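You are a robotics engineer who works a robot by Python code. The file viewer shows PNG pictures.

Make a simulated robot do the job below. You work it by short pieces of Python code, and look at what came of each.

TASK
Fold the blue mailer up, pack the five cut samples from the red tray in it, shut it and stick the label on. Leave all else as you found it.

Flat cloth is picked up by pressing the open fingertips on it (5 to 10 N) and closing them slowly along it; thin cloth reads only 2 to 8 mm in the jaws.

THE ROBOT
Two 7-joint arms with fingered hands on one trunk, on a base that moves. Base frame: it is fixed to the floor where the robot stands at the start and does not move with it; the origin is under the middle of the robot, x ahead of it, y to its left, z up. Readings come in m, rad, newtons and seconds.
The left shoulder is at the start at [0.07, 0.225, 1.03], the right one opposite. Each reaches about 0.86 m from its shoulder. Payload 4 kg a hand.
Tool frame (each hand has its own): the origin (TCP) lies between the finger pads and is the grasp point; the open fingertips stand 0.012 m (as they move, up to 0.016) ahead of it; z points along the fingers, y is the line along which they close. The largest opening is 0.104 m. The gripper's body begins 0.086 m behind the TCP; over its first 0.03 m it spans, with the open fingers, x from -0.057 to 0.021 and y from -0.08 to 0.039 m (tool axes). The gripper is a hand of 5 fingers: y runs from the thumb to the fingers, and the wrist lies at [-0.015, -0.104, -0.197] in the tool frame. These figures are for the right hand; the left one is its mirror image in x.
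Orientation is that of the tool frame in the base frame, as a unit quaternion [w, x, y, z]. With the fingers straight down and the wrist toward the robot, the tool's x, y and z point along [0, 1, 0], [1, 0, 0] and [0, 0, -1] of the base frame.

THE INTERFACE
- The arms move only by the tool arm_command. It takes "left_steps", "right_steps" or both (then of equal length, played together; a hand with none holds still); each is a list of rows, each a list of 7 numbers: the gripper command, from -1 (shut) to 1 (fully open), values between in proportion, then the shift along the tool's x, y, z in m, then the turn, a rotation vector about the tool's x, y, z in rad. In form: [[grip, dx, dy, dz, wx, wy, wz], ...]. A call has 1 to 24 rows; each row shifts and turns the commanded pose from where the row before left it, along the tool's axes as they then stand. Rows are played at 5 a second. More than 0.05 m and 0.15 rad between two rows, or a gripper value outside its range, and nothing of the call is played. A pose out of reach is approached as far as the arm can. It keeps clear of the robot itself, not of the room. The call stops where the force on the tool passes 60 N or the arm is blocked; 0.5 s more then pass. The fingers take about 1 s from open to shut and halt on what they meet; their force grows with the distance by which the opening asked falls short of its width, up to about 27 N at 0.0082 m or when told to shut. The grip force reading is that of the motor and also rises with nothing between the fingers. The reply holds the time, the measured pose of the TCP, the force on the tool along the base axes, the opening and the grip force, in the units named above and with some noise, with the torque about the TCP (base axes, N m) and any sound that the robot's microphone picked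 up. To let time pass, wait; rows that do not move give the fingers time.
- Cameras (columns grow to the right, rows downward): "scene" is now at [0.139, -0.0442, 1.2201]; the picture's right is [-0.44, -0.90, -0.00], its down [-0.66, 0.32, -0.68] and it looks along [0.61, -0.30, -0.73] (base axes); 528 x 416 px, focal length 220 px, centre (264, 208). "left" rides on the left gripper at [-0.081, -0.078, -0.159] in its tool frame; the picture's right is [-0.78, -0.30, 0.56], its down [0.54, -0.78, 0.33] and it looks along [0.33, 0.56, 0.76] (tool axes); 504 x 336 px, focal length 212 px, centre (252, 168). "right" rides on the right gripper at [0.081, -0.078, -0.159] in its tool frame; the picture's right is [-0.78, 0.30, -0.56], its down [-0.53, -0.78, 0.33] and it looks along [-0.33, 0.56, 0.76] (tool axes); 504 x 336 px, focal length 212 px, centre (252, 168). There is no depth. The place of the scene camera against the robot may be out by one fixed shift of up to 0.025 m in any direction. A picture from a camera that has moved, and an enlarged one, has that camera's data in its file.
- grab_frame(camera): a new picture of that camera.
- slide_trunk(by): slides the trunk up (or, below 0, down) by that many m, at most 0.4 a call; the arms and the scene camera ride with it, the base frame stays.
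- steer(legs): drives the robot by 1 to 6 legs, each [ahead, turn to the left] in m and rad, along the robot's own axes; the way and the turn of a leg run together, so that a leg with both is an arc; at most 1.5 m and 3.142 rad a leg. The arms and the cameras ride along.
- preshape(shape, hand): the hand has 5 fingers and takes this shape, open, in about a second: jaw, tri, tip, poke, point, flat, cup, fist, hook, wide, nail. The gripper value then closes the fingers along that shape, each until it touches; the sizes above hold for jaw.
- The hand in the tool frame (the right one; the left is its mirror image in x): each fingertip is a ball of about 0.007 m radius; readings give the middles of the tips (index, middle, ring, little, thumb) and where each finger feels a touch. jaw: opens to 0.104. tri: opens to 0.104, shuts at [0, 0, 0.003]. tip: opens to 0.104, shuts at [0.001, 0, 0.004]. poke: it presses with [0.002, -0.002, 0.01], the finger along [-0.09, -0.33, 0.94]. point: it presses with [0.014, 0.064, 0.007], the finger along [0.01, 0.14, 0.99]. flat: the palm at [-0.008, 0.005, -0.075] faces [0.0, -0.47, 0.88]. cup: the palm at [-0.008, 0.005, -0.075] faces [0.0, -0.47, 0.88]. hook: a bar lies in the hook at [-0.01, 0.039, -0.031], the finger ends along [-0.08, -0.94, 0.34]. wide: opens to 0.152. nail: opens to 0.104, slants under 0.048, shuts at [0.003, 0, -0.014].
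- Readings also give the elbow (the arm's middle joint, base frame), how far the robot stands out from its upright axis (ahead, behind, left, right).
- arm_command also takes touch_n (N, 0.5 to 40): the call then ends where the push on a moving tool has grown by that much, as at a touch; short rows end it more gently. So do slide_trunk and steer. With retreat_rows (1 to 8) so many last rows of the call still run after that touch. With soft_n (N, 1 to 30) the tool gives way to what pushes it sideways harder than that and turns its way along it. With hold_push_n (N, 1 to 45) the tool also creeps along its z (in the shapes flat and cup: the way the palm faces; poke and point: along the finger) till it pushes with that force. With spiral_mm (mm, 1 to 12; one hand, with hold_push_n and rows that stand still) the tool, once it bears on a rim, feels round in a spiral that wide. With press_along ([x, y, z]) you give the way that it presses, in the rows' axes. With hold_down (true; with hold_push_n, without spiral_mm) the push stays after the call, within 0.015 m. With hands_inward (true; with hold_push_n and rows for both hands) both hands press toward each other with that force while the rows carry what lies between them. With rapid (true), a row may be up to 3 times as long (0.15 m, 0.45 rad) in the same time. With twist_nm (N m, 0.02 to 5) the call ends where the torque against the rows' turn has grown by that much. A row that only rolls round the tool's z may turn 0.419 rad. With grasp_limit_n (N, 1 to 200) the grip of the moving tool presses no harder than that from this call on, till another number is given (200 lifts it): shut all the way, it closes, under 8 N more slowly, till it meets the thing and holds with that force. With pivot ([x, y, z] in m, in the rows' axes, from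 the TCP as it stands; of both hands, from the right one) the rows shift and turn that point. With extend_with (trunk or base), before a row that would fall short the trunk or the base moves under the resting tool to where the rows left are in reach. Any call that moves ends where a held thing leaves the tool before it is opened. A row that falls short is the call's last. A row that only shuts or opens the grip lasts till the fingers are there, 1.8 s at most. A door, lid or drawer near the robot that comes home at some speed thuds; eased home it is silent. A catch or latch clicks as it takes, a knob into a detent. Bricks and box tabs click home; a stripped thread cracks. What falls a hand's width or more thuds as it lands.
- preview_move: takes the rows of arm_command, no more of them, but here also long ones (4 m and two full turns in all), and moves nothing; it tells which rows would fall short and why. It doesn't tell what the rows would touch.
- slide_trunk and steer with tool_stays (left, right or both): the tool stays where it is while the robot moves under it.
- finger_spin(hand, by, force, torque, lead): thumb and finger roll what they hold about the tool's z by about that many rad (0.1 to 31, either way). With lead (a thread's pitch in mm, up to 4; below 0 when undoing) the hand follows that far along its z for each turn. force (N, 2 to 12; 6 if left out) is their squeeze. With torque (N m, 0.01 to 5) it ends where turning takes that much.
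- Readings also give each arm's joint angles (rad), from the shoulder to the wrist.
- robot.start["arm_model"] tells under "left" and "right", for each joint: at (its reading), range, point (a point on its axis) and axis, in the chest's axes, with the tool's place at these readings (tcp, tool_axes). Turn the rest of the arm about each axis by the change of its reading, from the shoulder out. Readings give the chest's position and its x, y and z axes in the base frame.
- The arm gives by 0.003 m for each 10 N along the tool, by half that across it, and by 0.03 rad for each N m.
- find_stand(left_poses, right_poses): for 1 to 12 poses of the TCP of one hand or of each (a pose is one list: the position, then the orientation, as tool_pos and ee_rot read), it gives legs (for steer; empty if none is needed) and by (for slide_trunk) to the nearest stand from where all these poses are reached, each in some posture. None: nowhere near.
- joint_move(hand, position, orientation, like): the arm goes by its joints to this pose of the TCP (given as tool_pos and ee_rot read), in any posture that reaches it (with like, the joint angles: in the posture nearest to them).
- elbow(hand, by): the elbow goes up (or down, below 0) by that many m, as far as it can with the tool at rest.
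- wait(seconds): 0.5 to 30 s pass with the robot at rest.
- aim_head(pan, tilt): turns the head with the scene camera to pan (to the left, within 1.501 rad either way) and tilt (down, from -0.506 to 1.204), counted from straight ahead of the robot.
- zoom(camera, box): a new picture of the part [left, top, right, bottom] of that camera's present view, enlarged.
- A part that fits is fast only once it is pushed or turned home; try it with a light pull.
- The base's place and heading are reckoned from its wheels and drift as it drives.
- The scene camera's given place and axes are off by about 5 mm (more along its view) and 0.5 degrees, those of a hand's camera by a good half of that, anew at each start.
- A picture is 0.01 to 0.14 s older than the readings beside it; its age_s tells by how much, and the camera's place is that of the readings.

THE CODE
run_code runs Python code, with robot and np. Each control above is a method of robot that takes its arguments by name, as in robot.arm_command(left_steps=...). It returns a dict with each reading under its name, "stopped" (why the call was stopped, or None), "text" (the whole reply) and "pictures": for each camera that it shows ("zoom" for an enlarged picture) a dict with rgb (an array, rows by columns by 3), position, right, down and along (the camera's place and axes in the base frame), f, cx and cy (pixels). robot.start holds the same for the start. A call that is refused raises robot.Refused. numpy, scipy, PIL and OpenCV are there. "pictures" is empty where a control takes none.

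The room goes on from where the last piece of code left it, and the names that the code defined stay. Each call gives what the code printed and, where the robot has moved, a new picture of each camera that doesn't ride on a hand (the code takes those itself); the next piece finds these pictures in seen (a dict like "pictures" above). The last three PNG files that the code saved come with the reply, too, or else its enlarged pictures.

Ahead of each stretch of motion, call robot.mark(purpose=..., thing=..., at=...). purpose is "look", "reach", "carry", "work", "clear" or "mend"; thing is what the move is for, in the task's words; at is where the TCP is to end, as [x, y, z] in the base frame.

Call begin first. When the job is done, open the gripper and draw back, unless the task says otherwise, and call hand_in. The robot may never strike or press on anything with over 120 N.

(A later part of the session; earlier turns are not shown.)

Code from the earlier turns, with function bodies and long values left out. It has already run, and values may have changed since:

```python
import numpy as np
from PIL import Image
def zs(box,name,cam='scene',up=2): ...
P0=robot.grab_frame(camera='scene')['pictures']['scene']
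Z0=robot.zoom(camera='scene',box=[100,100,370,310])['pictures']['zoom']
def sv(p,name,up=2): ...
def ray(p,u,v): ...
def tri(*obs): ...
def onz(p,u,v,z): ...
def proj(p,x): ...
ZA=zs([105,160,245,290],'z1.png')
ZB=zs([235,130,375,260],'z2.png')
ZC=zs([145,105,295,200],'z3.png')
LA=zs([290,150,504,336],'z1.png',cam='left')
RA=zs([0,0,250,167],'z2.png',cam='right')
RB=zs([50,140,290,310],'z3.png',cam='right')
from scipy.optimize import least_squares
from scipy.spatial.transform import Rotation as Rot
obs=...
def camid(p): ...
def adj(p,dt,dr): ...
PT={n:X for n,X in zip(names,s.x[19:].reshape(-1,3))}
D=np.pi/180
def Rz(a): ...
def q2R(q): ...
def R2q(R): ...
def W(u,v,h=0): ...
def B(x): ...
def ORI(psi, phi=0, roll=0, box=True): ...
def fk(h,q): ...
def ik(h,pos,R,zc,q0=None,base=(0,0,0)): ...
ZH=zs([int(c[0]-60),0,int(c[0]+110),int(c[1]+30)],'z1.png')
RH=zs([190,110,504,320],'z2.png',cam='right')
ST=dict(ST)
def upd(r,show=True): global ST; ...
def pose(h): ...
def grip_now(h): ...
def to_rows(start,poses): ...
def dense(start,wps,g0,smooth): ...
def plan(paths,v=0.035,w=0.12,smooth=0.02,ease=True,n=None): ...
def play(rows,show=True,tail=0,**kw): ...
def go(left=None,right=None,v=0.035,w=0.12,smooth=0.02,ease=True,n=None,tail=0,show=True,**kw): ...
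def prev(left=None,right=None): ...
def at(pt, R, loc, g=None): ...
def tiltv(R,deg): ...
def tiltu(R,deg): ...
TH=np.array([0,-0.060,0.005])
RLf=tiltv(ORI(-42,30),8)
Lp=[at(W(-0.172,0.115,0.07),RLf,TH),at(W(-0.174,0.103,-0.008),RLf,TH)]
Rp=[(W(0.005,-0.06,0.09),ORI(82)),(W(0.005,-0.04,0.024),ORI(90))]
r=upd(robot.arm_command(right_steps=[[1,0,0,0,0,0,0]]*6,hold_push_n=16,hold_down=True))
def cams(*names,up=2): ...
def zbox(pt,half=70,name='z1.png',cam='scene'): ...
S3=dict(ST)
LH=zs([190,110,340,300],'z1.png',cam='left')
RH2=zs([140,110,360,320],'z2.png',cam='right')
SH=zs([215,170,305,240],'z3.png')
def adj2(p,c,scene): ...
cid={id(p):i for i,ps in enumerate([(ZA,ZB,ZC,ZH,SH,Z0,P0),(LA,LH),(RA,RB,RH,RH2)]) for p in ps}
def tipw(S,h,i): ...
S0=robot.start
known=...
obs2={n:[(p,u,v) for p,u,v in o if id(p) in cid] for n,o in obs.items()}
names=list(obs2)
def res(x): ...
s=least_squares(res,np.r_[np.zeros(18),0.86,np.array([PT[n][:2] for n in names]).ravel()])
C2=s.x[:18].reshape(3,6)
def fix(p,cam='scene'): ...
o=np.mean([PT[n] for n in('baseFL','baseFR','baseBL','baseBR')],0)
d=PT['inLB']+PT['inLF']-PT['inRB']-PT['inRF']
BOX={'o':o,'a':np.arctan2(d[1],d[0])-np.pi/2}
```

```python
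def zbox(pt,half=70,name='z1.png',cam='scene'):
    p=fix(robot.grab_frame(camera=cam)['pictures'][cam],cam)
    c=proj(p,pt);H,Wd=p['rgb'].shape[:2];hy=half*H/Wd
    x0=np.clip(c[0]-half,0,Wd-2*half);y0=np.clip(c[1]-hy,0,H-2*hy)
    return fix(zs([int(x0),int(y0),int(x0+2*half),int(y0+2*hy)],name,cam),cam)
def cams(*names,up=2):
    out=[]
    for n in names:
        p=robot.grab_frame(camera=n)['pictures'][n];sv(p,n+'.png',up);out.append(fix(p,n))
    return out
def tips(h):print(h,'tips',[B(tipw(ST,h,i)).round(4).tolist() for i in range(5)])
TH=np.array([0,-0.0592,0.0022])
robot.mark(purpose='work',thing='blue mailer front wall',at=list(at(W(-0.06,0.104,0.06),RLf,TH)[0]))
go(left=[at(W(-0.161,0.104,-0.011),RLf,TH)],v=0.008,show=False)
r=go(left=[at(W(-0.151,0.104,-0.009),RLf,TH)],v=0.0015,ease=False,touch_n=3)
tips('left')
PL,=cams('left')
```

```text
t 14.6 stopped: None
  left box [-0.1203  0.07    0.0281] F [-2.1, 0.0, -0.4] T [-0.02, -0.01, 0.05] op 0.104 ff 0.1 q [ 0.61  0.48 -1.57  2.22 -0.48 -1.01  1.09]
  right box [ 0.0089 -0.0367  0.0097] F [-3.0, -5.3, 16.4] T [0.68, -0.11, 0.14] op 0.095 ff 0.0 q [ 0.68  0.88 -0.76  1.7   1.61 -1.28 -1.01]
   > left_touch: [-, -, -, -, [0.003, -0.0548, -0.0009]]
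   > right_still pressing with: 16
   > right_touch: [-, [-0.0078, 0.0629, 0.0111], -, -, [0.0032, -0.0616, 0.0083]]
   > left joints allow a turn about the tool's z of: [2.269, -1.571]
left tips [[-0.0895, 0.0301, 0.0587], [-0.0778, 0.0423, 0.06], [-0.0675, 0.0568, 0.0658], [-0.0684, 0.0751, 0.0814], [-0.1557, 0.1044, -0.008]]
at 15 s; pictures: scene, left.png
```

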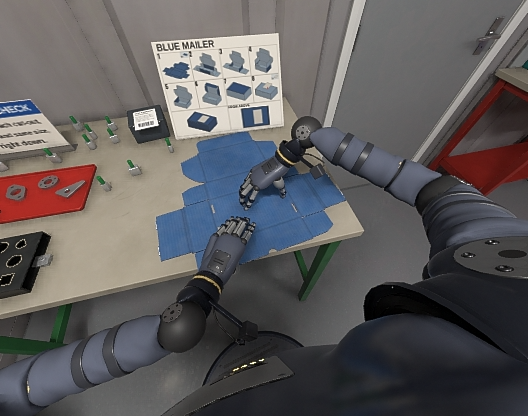

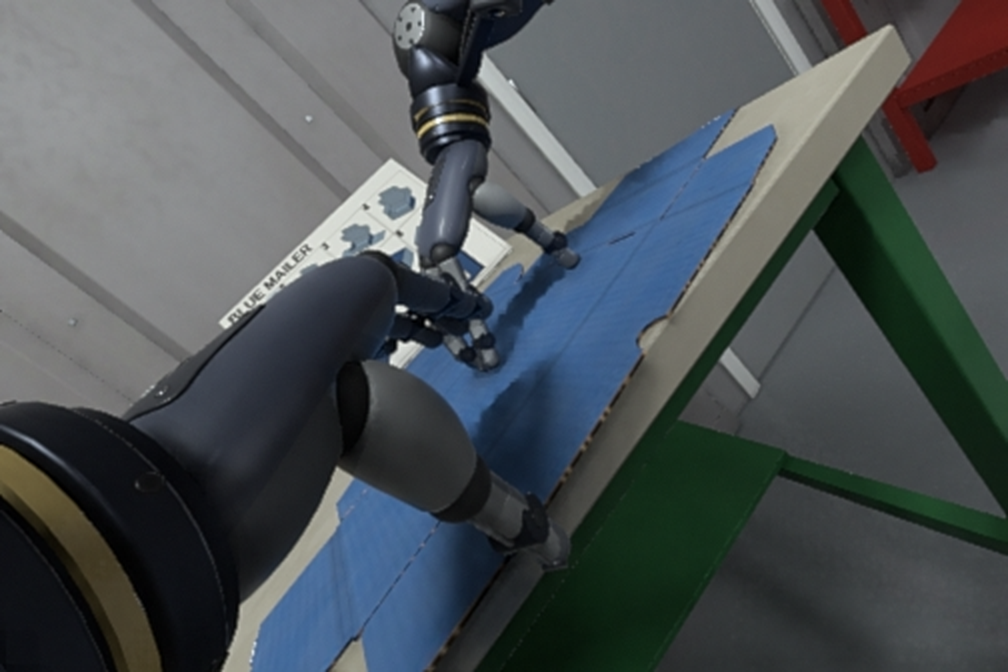

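```python
def fwp(ang,r,v=0.104):return W(-0.0783-r*np.cos(ang*D),v,-0.0015+r*np.sin(ang*D))
rr=lambda a:np.interp(a,[-5,10,38,82,110],[0.0762,0.0742,0.069,0.063,0.062])
r=go(left=[at(fwp(a,rr(a)),RLf,TH) for a in(0,5,10,20,30,42)],v=0.008,smooth=0.003,tail=3)
tips('left')
PL,=cams('left')
Z=zbox(W(-0.05,0,0),110)
```

```text
t 20.6 stopped: None
  left box [-0.096   0.0698  0.0809] F [-0.1, 0.3, -0.1] T [-0.01, 0.01, 0.0] op 0.0988 ff 0.1 q [ 0.73  0.46 -1.5   2.29 -0.3  -1.07  1.02]
  right box [ 0.0097 -0.0349  0.0095] F [0.7, -1.3, 15.6] T [0.6, -0.08, -0.11] op 0.0944 ff 0.0 q [ 0.68  0.88 -0.77  1.7   1.6  -1.27 -1.  ]
   > left_mean force: [-0.15, -0.23, 0.02]
   > right_mean force: [-0.03, -1.31, 15.74]
   > right_still pressing with: 16
   > right_touch: [-, [-0.008, 0.064, 0.0112], -, -, [0.003, -0.0619, 0.0073]]
   > left joints allow a turn about the tool's z of: [2.094, -1.396]
left tips [[-0.0659, 0.0298, 0.112], [-0.0541, 0.0418, 0.1134], [-0.0437, 0.0563, 0.1193], [-0.0446, 0.0746, 0.1348], [-0.1279, 0.1034, 0.0449]]
at 23 s; pictures: scene, left.png, z1.png
```

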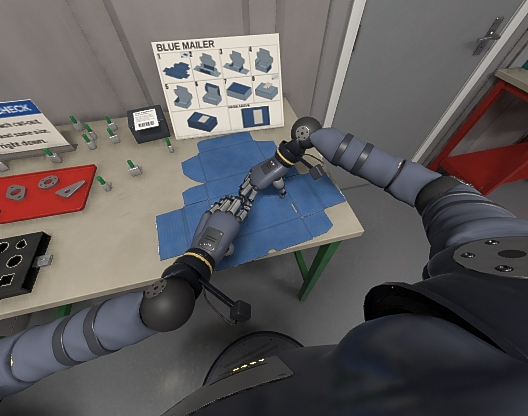

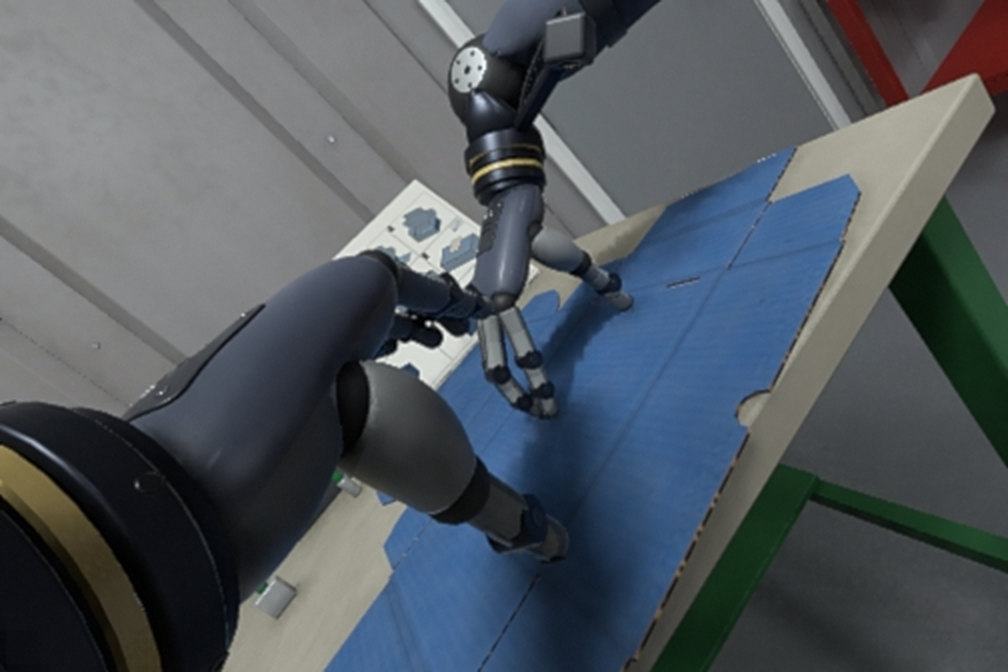

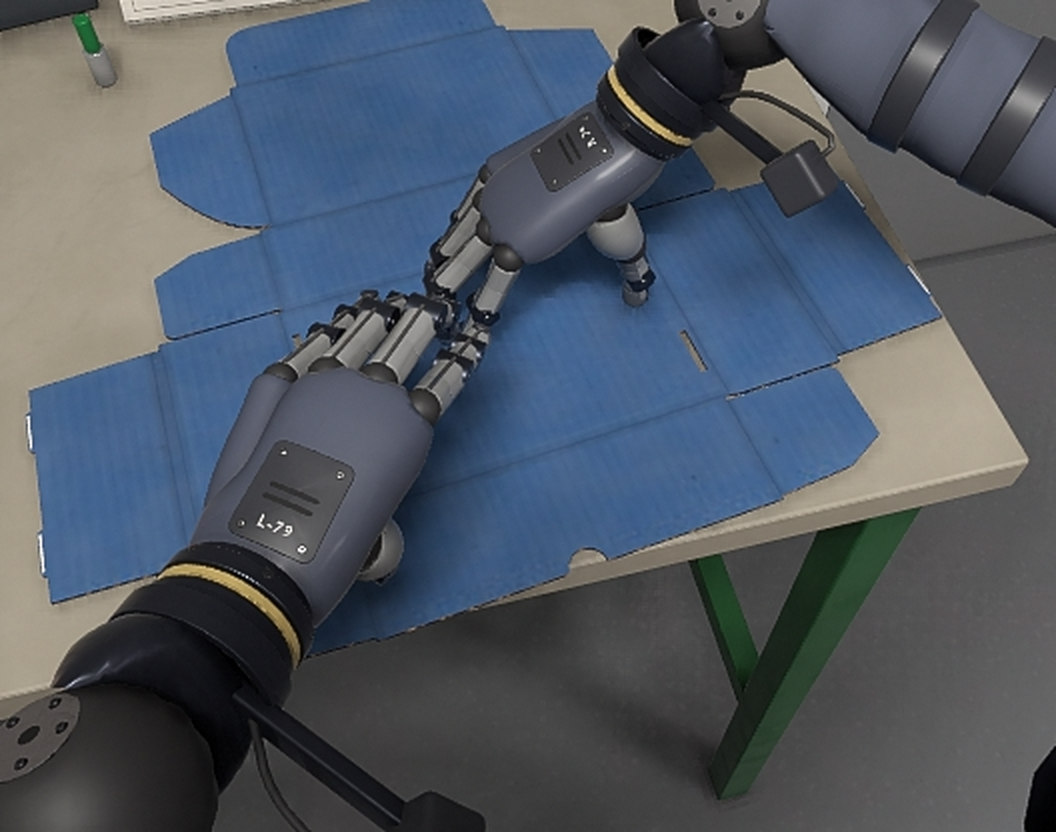

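```python
print(r['text'])
Z1=zbox(W(0,-0.1,0),75,'z1.png')
Z2=zbox(W(-0.03,0.17,0),60,'z2.png')
def overlay(p,name,pts=None,lines=None):
    from PIL import ImageDraw
    im=Image.fromarray(p['rgb']);im=im.resize((im.width*2,im.height*2),Image.LANCZOS);d=ImageDraw.Draw(im)
    for X in pts or []:
        c=proj(p,X)*2;d.ellipse([c[0]-3,c[1]-3,c[0]+3,c[1]+3],outline=(255,255,0))
    for L in lines or []:
        d.line([tuple(proj(p,X)*2) for X in L],fill=(255,255,0),width=1)
    im.save(name)
overlay(Z1,'z1.png',list(PT.values()));overlay(Z2,'z2.png',list(PT.values()))
```

```text
time_s: 20.6
left_tool_pos: [0.3835, -0.098, 0.9443]
left_ee_rot: [0.27, 0.884, 0.347, 0.161]
left_contact_force: [-0.1, 0.3, -0.1]
left_mean force: [-0.15, -0.23, 0.02]
left_ft_torque: [-0.01, 0.01, 0.0]
left_opening: 0.0988
left_finger_force: 0.1
left_shape: jaw
left_fingertips: [[-0.0064, 0.0585, 0.0034], [0.0105, 0.0589, 0.004], [0.0287, 0.0597, -0.0005], [0.0431, 0.0576, -0.0196], [0.0, -0.0587, 0.0018]]
left_joint angles: [0.731, 0.459, -1.497, 2.288, -0.297, -1.07, 1.019]
left_elbow: [0.2752, 0.3509, 0.9825]
right_tool_pos: [0.4833, -0.2083, 0.8729]
right_ee_rot: [0.009, 0.031, 0.999, 0.011]
right_contact_force: [0.7, -1.3, 15.6]
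right_mean force: [-0.03, -1.31, 15.74]
right_still pressing with: 16
right_ft_torque: [0.6, -0.08, -0.11]
right_opening: 0.0944
right_finger_force: 0.0
right_shape: jaw
right_fingertips: [[0.0057, 0.0582, 0.0032], [-0.0104, 0.06, 0.0039], [-0.0289, 0.0581, 0.0002], [-0.043, 0.0564, -0.0195], [-0.0008, -0.0573, 0.001]]
right_touch: [-, [-0.008, 0.064, 0.0112], -, -, [0.003, -0.0619, 0.0073]]
right_joint angles: [0.675, 0.88, -0.766, 1.7, 1.6, -1.269, -1.002]
right_elbow: [0.219, -0.4711, 1.0462]
left joints allow a turn about the tool's z of: [2.094, -1.396]
trunk travel left (down, up): [-0.705, 0.235]
robot x, y, heading: [-0.0015, 0.0001, -0.005]
stands out: [0.545, 0.27, 0.415, 0.551]
chest position: [-0.0005, 0.0003, 1.2107]
chest axes: [[1.0, 0.0, 0.0014], [0.0, 1.0, -0.0002], [-0.0014, 0.0002, 1.0]]
head pan, tilt: [-0.422, 0.949]
at 27 s; pictures: z1.png, z2.png
```

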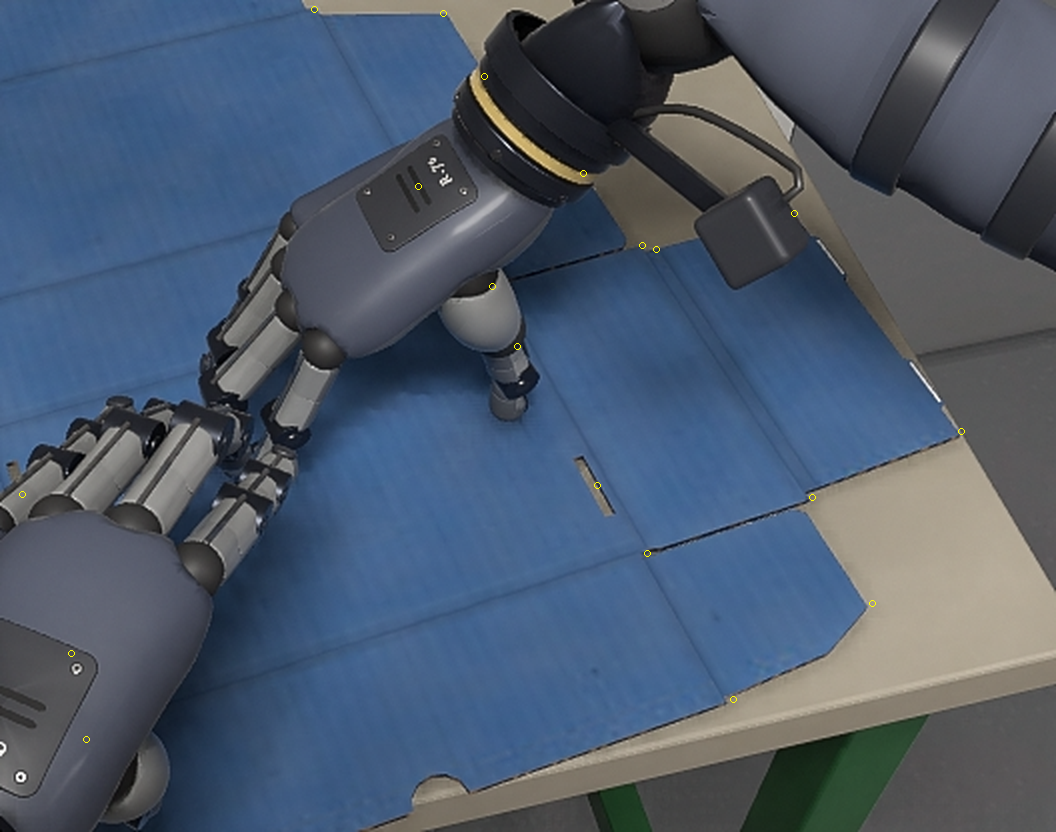

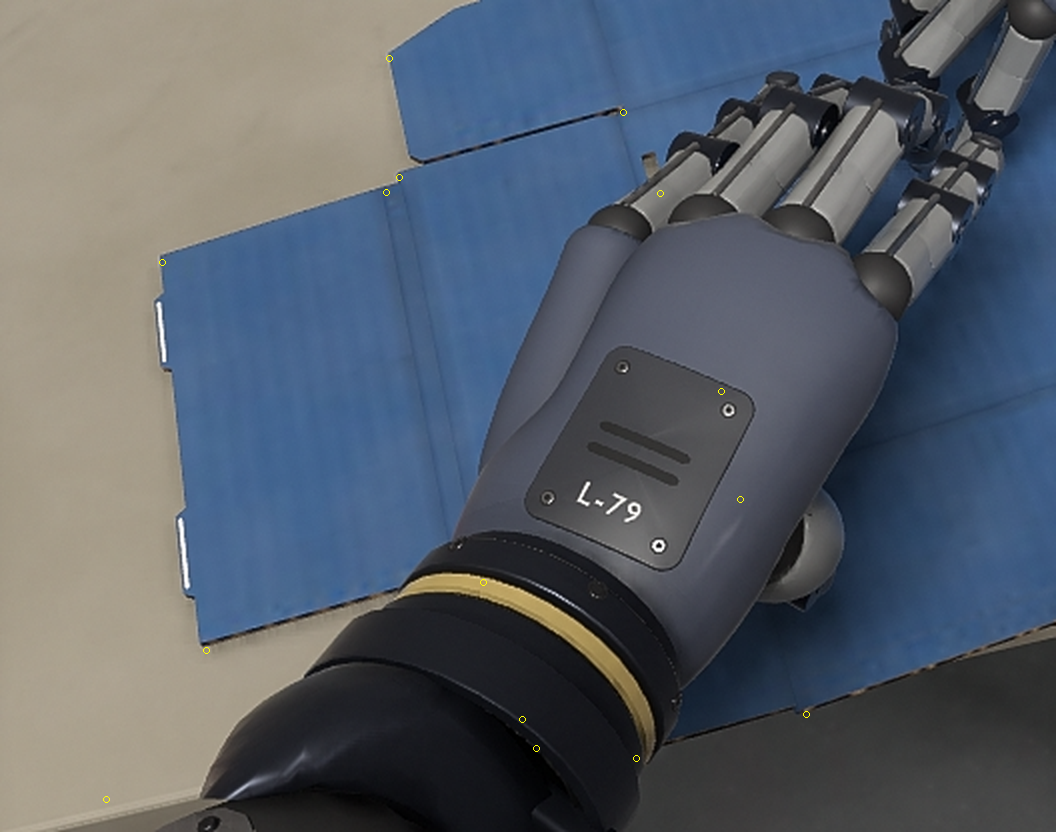

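```python
BOX['o']=BOX['o']+np.array([0.0008,0.0015,0]);BOX['a']-=0.4*D
def gv(o):return 2*o/0.104-1
RLf2=tiltv(ORI(-45,38),12)
robot.mark(purpose='mend',thing='blue mailer front wall',at=list(at(W(-0.175,0.10,0.0),RLf2,[0,-0.03,0])[0]))
upd(robot.preshape(shape='nail',hand='left'),False)
print(ST['left_fingertips'])
Lp=[at(W(-0.172,0.10,0.03),RLf2,[0,-0.03,0],gv(0.046)),at(W(-0.175,0.10,-0.005),RLf2,[0,-0.03,0],gv(0.046))]
prev(left=Lp)
r=go(left=Lp,v=0.02,tail=1)
print(r['left_fingertips']);tips('left')
LH=fix(zs([190,110,340,300],'z1.png',cam='left'),'left')
PR,=cams('right')
Z=zbox(W(-0.15,0.1,0),70,'z2.png')
```

```text
[[0.0002, 0.058, 0.0011], [0.0088, -0.004, -0.0456], [0.0247, -0.0067, -0.0532], [0.0363, -0.0085, -0.0561], [0.0, -0.0587, 0.0018]]
every row is in reach
left fingertips at the last pose, as now bent (base frame): [[0.343, -0.112, 0.919], [0.298, -0.047, 0.91], [0.304, -0.031, 0.915], [0.31, -0.02, 0.921], [0.298, -0.044, 0.836]]
t 30.5 stopped: None
  left box [-0.1626  0.0834  0.0156] F [-0.3, 0.5, 0.5] T [0.03, -0.04, -0.03] op 0.0451 ff 0.0 q [ 0.43  0.6  -1.61  2.21 -0.98 -0.8   1.28]
  right box [ 0.007  -0.0341  0.0097] F [1.0, 1.6, 16.1] T [0.32, -0.06, -0.07] op 0.0944 ff 0.0 q [ 0.68  0.88 -0.77  1.7   1.6  -1.27 -1.  ]
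   > right_still pressing with: 16
   > right_touch: [-, [-0.0076, 0.0616, 0.0112], -, -, [0.0037, -0.0625, 0.0089]]
   > left joints allow a turn about the tool's z of: [2.269, -1.571]
[[-0.0012, 0.0295, -0.0148], [0.0092, -0.0037, -0.0466], [0.0254, -0.0071, -0.0549], [0.0363, -0.008, -0.0609], [-0.0006, -0.0305, -0.0153]]
left tips [[-0.1596, 0.0727, 0.0467], [-0.1851, 0.1123, 0.0461], [-0.1803, 0.1293, 0.0516], [-0.1766, 0.1401, 0.0566], [-0.1849, 0.1066, 0.0041]]
at 33 s; pictures: scene, z1.png, right.png, z2.png
```

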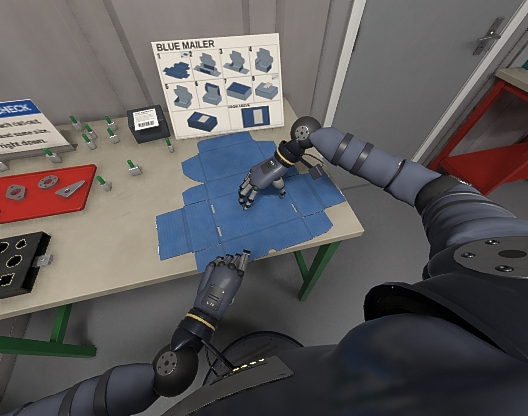

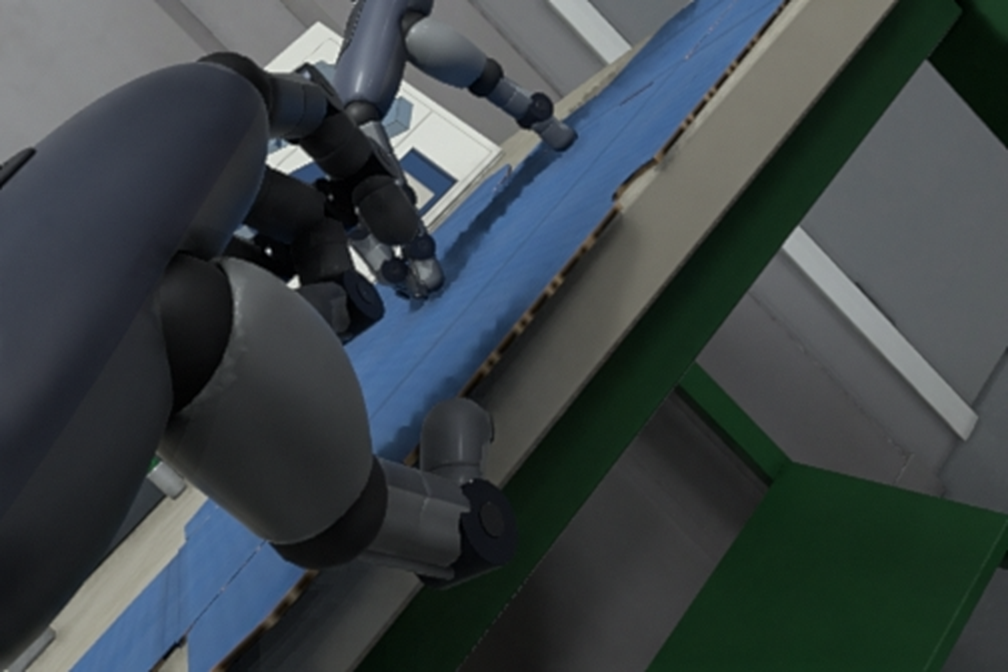

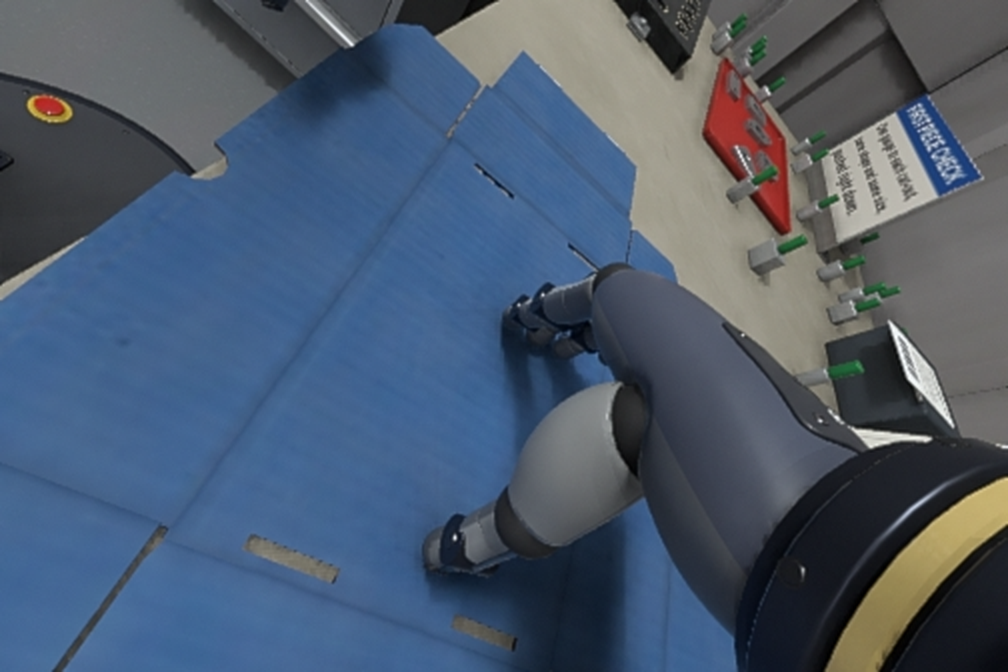

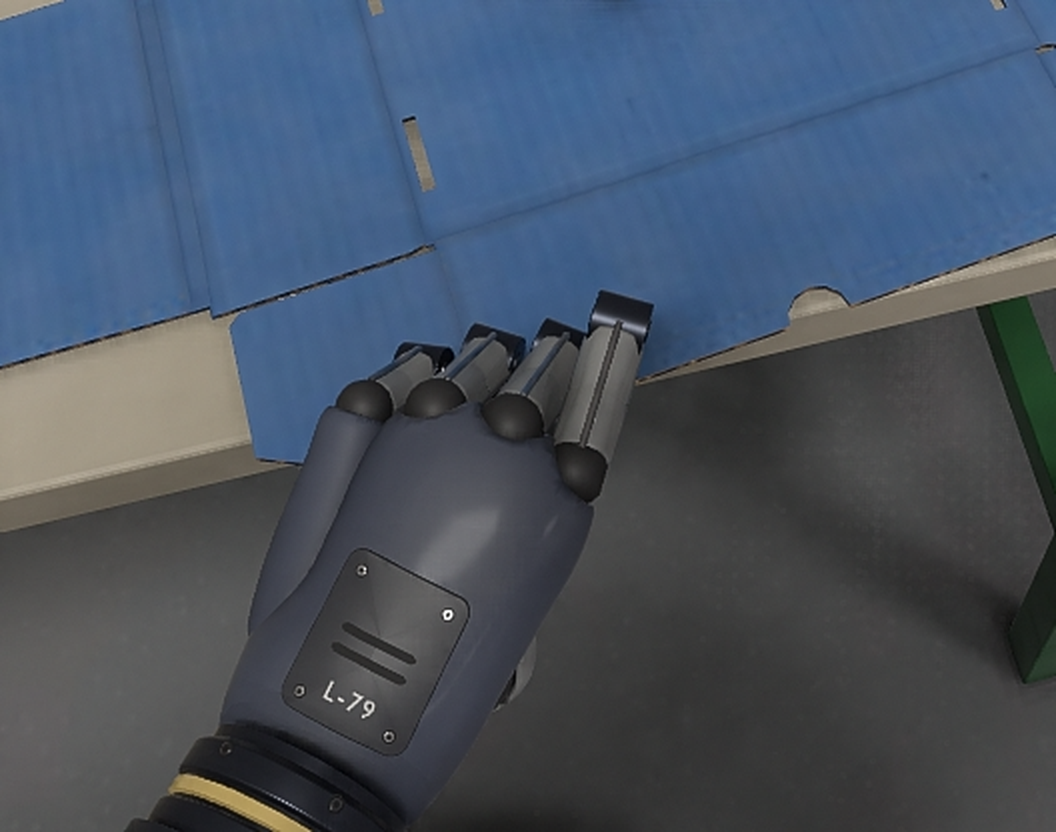

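```python
TN=np.array([-0.0006,-0.0305,-0.0153])
robot.mark(purpose='work',thing='blue mailer front wall',at=list(at(fwp(45,0.063),RLf2,TN)[0]))
r=go(left=[at(W(-0.165,0.108,-0.013),RLf2,TN),at(W(-0.1445,0.108,-0.0125),RLf2,TN)],v=0.012,smooth=0.005)
tips('left')
if abs(r['left_contact_force'][0])<3:
    r=go(left=[at(fwp(a,q,0.106),RLf2,TN) for a,q in((0,0.0655),(10,0.064),(20,0.063),(32,0.063),(45,0.063))],v=0.008,smooth=0.003,tail=3)
    tips('left')
PL,PR=cams('left','right')
```

```text
t 34.8 stopped: None
  left box [-0.1221  0.0857  0.0016] F [-0.5, 1.3, -0.5] T [0.0, -0.01, -0.04] op 0.0451 ff 0.0 q [ 0.48  0.59 -1.57  2.1  -0.98 -0.72  1.37]
  right box [ 0.0071 -0.0345  0.0099] F [0.2, 0.4, 15.7] T [0.54, -0.07, -0.03] op 0.0955 ff 0.0 q [ 0.68  0.88 -0.77  1.7   1.6  -1.27 -1.  ]
   > right_still pressing with: 16
   > right_touch: [-, [-0.0079, 0.0624, 0.0123], -, -, [0.0033, -0.0609, 0.009]]
   > left joints allow a turn about the tool's z of: [2.269, -1.92]
left tips [[-0.1195, 0.0748, 0.0327], [-0.145, 0.1145, 0.032], [-0.1408, 0.1314, 0.0382], [-0.1365, 0.1422, 0.0428], [-0.1442, 0.109, -0.01]]
t 37.6 stopped: None
  left box [-0.1029  0.0839  0.0509] F [-3.3, 0.2, -3.2] T [-0.08, 0.0, 0.1] op 0.0446 ff 0.1 q [ 0.61  0.59 -1.55  2.21 -0.73 -0.77  1.24]
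  right box [ 0.0072 -0.0344  0.0097] F [1.4, 0.9, 16.6] T [0.51, -0.12, -0.06] op 0.0955 ff 0.1 q [ 0.68  0.88 -0.77  1.7   1.6  -1.27 -1.  ]
   > left_mean force: [-3.0, 1.73, -3.13]
   > left_touch: [-, -, -, -, [0.0031, -0.0265, -0.0141]]
   > right_mean force: [0.91, -0.24, 15.93]
   > right_still pressing with: 16
   > right_touch: [-, [-0.008, 0.062, 0.0113], -, -, [0.0031, -0.0604, 0.0076]]
   > left joints allow a turn about the tool's z of: [2.443, -1.745]
left tips [[-0.1001, 0.0732, 0.0821], [-0.1253, 0.113, 0.0813], [-0.1209, 0.13, 0.0874], [-0.1165, 0.1408, 0.0918], [-0.1249, 0.1062, 0.0388]]
at 39 s; pictures: scene, left.png, right.png
```

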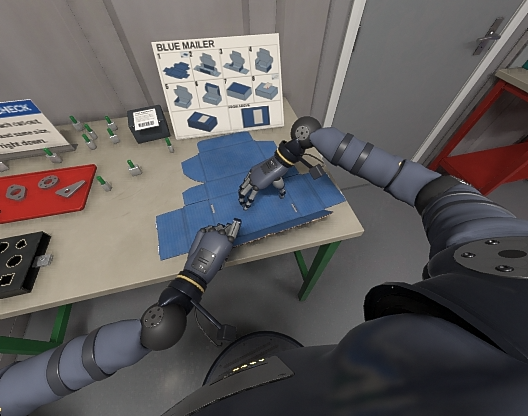

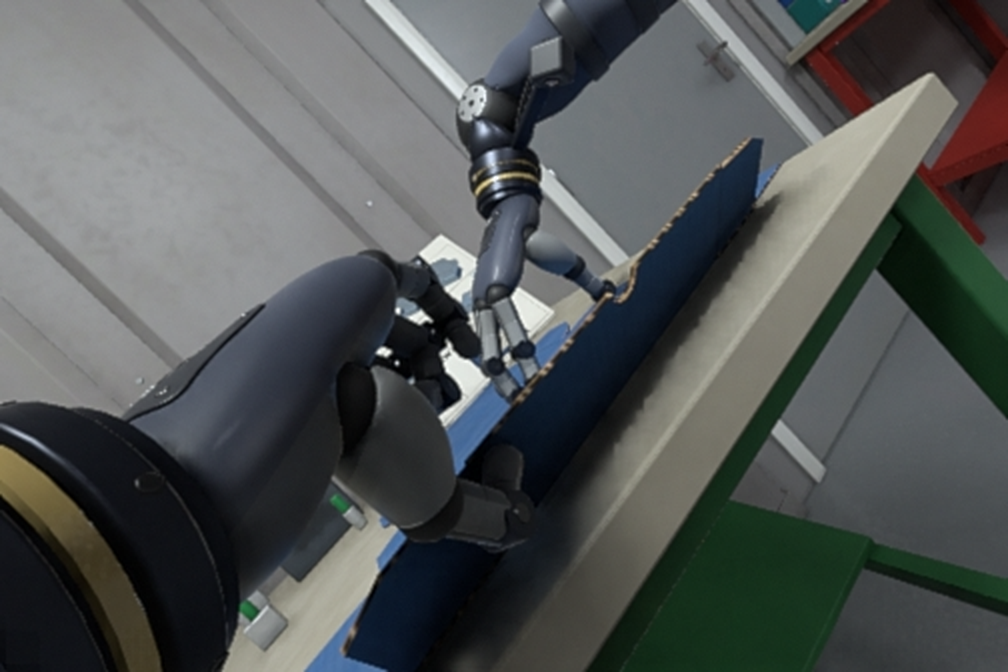

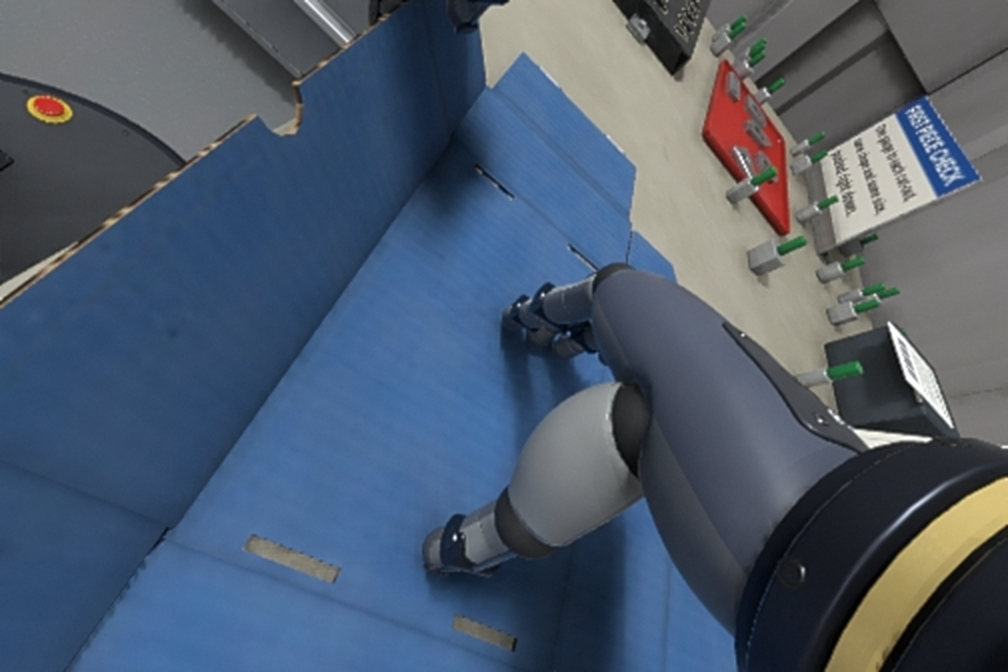

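```python
r=go(left=[at(fwp(a,0.0625,0.106),RLf2,TN) for a in(55,65,75,85,95,106)],v=0.012,smooth=0.003,tail=3)
tips('left')
PR,=cams('right')
Z=zbox(W(-0.05,-0.05,0),90)
def fwline(th,v0=-0.116,v1=0.116,L=0.071):
    return [W(-0.0783-L*np.cos(th*D),v,L*np.sin(th*D)) for v in(v0,v1)]
overlay(Z,'z1.png',lines=[fwline(t) for t in(90,100,110,120)])
```

```text
t 43.4 stopped: None
  left box [-0.0379  0.0804  0.0728] F [-2.3, -0.8, 0.7] T [0.01, 0.05, 0.03] op 0.0447 ff 0.0 q [ 0.76  0.56 -1.48  2.11 -0.55 -0.7   1.23]
  right box [ 0.007  -0.0346  0.0097] F [2.1, -0.2, 15.6] T [0.47, -0.1, -0.05] op 0.0945 ff 0.0 q [ 0.68  0.88 -0.77  1.7   1.6  -1.27 -1.  ]
   > left_mean force: [-3.4, -0.68, 0.63]
   > left_touch: [-, -, -, -, [0.0021, -0.0241, -0.0064]]
   > right_mean force: [1.5, 0.32, 15.52]
   > right_still pressing with: 16
   > right_touch: [-, [-0.0081, 0.0621, 0.0108], -, -, [0.0047, -0.0619, 0.0088]]
   > left joints allow a turn about the tool's z of: [2.618, -1.745]
left tips [[-0.0351, 0.0696, 0.1039], [-0.0606, 0.1092, 0.1032], [-0.0564, 0.1262, 0.1093], [-0.0521, 0.137, 0.1138], [-0.06, 0.1025, 0.0606]]
at 45 s; pictures: scene, right.png, z1.png
```

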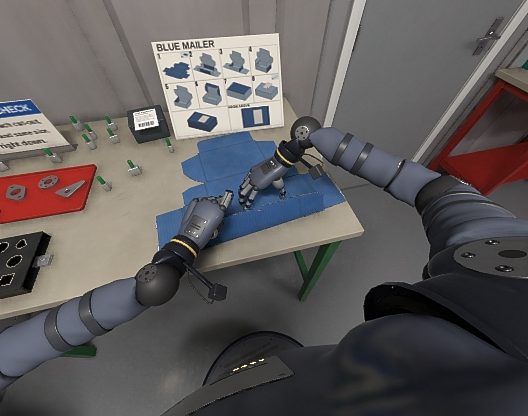

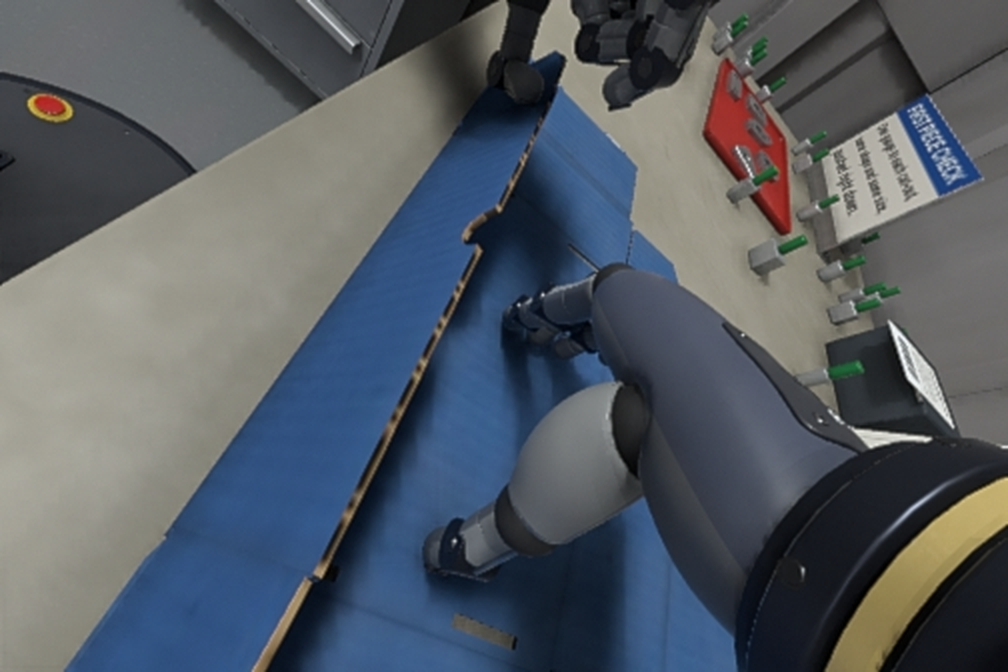

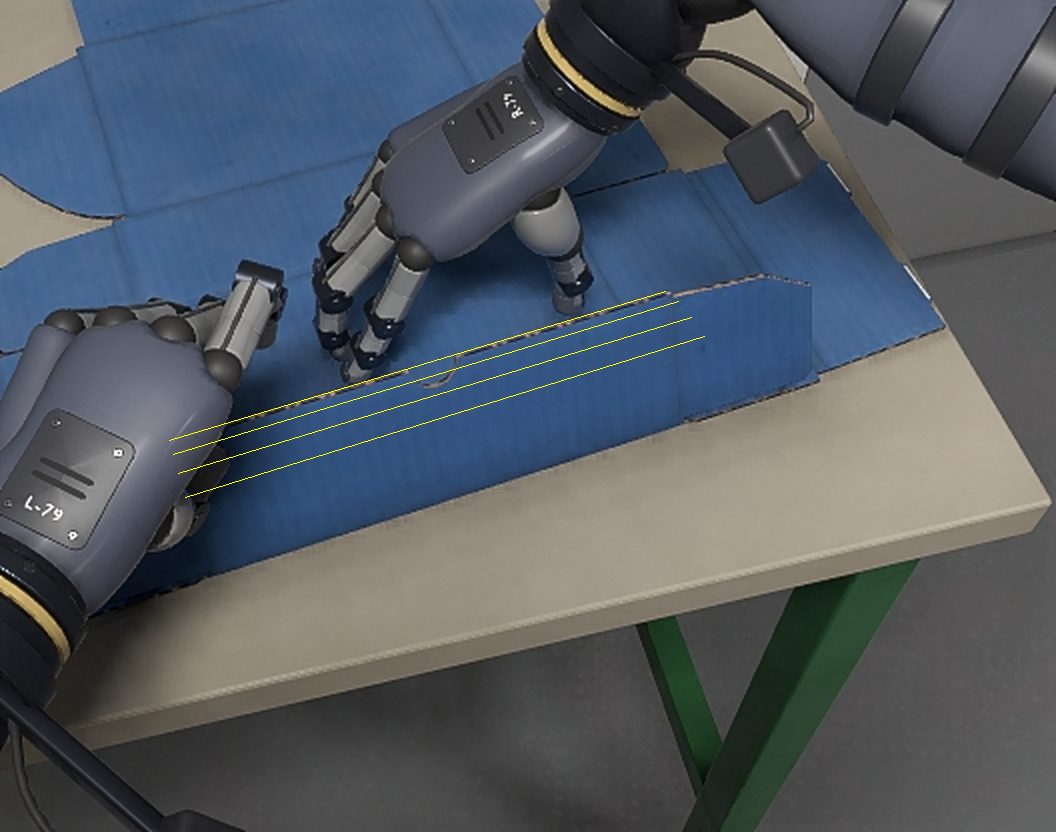

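```python
robot.mark(purpose='reach',thing='blue mailer left front ear',at=list(at(W(-0.118,0.15,0.05),RLf2,TN)[0]))
r=go(left=[at(fwp(85,0.0625,0.104),RLf2,TN),at(W(-0.108,0.112,0.056),RLf2,TN),at(W(-0.12,0.14,0.05),RLf2,TN)],v=0.015,smooth=0.008,tail=1)
tips('left')
PR,=cams('right')
overlay(PR,'right.png',lines=[fwline(t) for t in(70,80,90,100)])
Z=zbox(W(-0.05,-0.05,0),90)
overlay(Z,'z1.png',lines=[fwline(t) for t in(70,80,90,100)])
```

```text
t 47.6 stopped: None
  left box [-0.0967  0.1175  0.061 ] F [0.1, 0.7, 0.1] T [0.02, 0.02, -0.01] op 0.0439 ff 0.0 q [ 0.63  0.71 -1.53  2.27 -0.73 -0.73  1.27]
  right box [ 0.0092 -0.0358  0.0117] F [1.0, -1.7, 15.3] T [0.6, -0.12, -0.02] op 0.0937 ff 0.0 q [ 0.68  0.88 -0.77  1.7   1.6  -1.27 -1.  ]
   > right_still pressing with: 16
   > right_touch: [-, [-0.0078, 0.062, 0.0116], -, -, [0.0046, -0.0623, 0.0088]]
   > left joints allow a turn about the tool's z of: [2.443, -1.92]
left tips [[-0.0939, 0.1066, 0.0921], [-0.1194, 0.1463, 0.0915], [-0.1152, 0.1632, 0.0976], [-0.1109, 0.1741, 0.1021], [-0.1186, 0.1401, 0.0485]]
at 50 s; pictures: scene, right.png, z1.png
```

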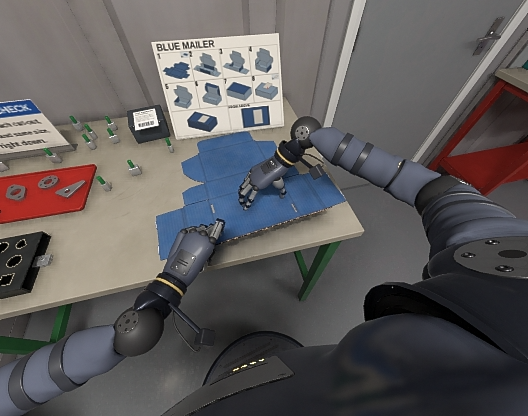

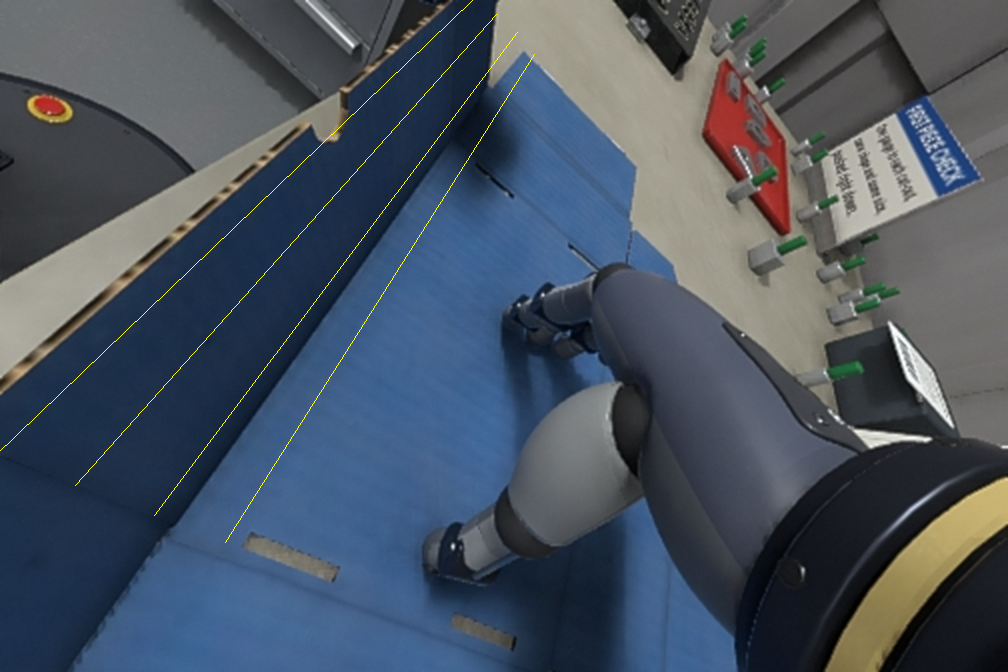

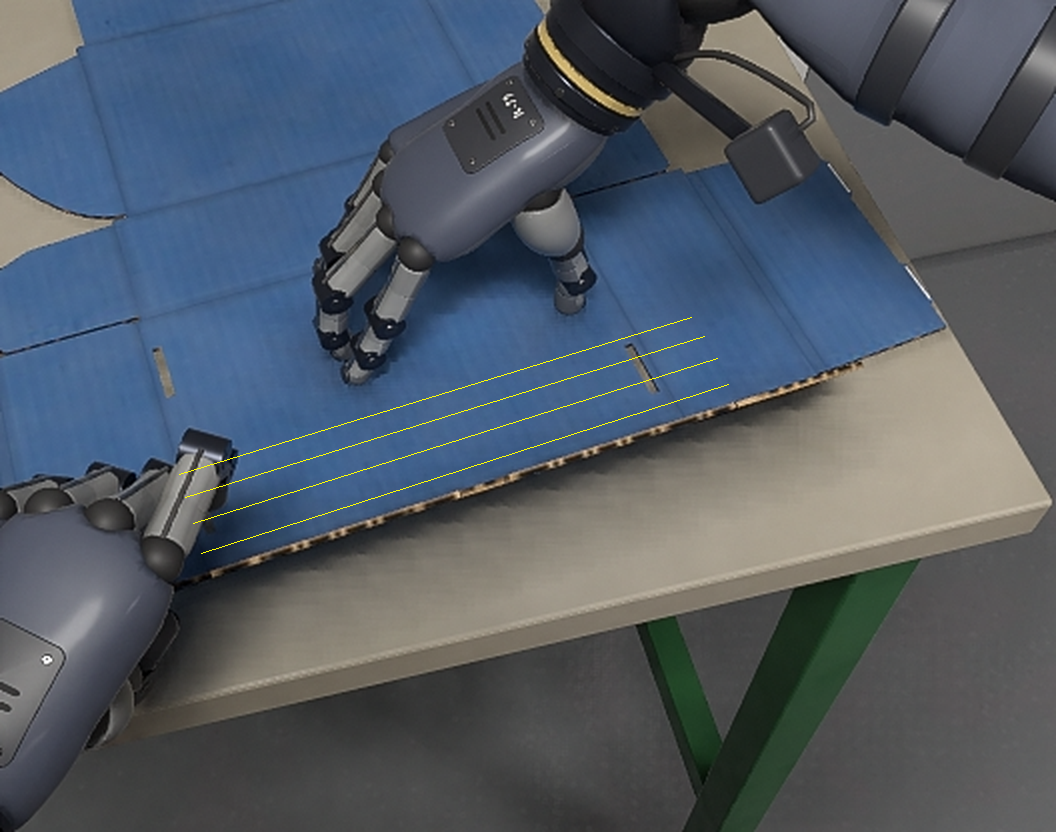

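```python
robot.mark(purpose='work',thing='blue mailer front wall',at=list(at(fwp(141,0.06),RLf2,TN)[0]))
r=go(left=[at(W(-0.116,0.112,0.048),RLf2,TN)]+[at(fwp(a,0.061,0.104),RLf2,TN) for a in(65,80,95,110,120,130,141)],v=0.015,smooth=0.004,tail=3)
tips('left')
PR,=cams('right')
overlay(PR,'right.png',lines=[fwline(t) for t in(130,140,150,160)])
Z=zbox(W(-0.05,-0.05,0),90)
overlay(Z,'z1.png',lines=[fwline(t) for t in(130,140,150,160)])
```

```text
t 53.3 stopped: None
  left box [-0.0144  0.0784  0.054 ] F [-10.2, 0.1, 10.6] T [0.29, 0.39, 0.3] op 0.0448 ff 0.1 q [ 0.76  0.53 -1.48  2.   -0.57 -0.63  1.28]
  right box [ 0.0092 -0.0352  0.0094] F [3.2, -0.2, 16.4] T [0.49, -0.12, -0.24] op 0.0941 ff 0.1 q [ 0.67  0.88 -0.76  1.7   1.6  -1.26 -1.  ]
   > left_mean force: [-10.41, 1.14, 10.53]
   > left_touch: [-, -, -, -, [0.0031, -0.037, -0.0096]]
   > right_mean force: [3.45, -0.57, 14.48]
   > right_still pressing with: 16
   > right_touch: [-, [-0.0086, 0.0619, 0.012], -, -, [0.0043, -0.0614, 0.0089]]
   > left joints allow a turn about the tool's z of: [2.793, -1.745]
left tips [[-0.0113, 0.0675, 0.0851], [-0.0369, 0.1071, 0.0848], [-0.0327, 0.124, 0.0909], [-0.0283, 0.1349, 0.0954], [-0.0364, 0.1014, 0.0428]]
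at 56 s; pictures: scene, right.png, z1.png
```

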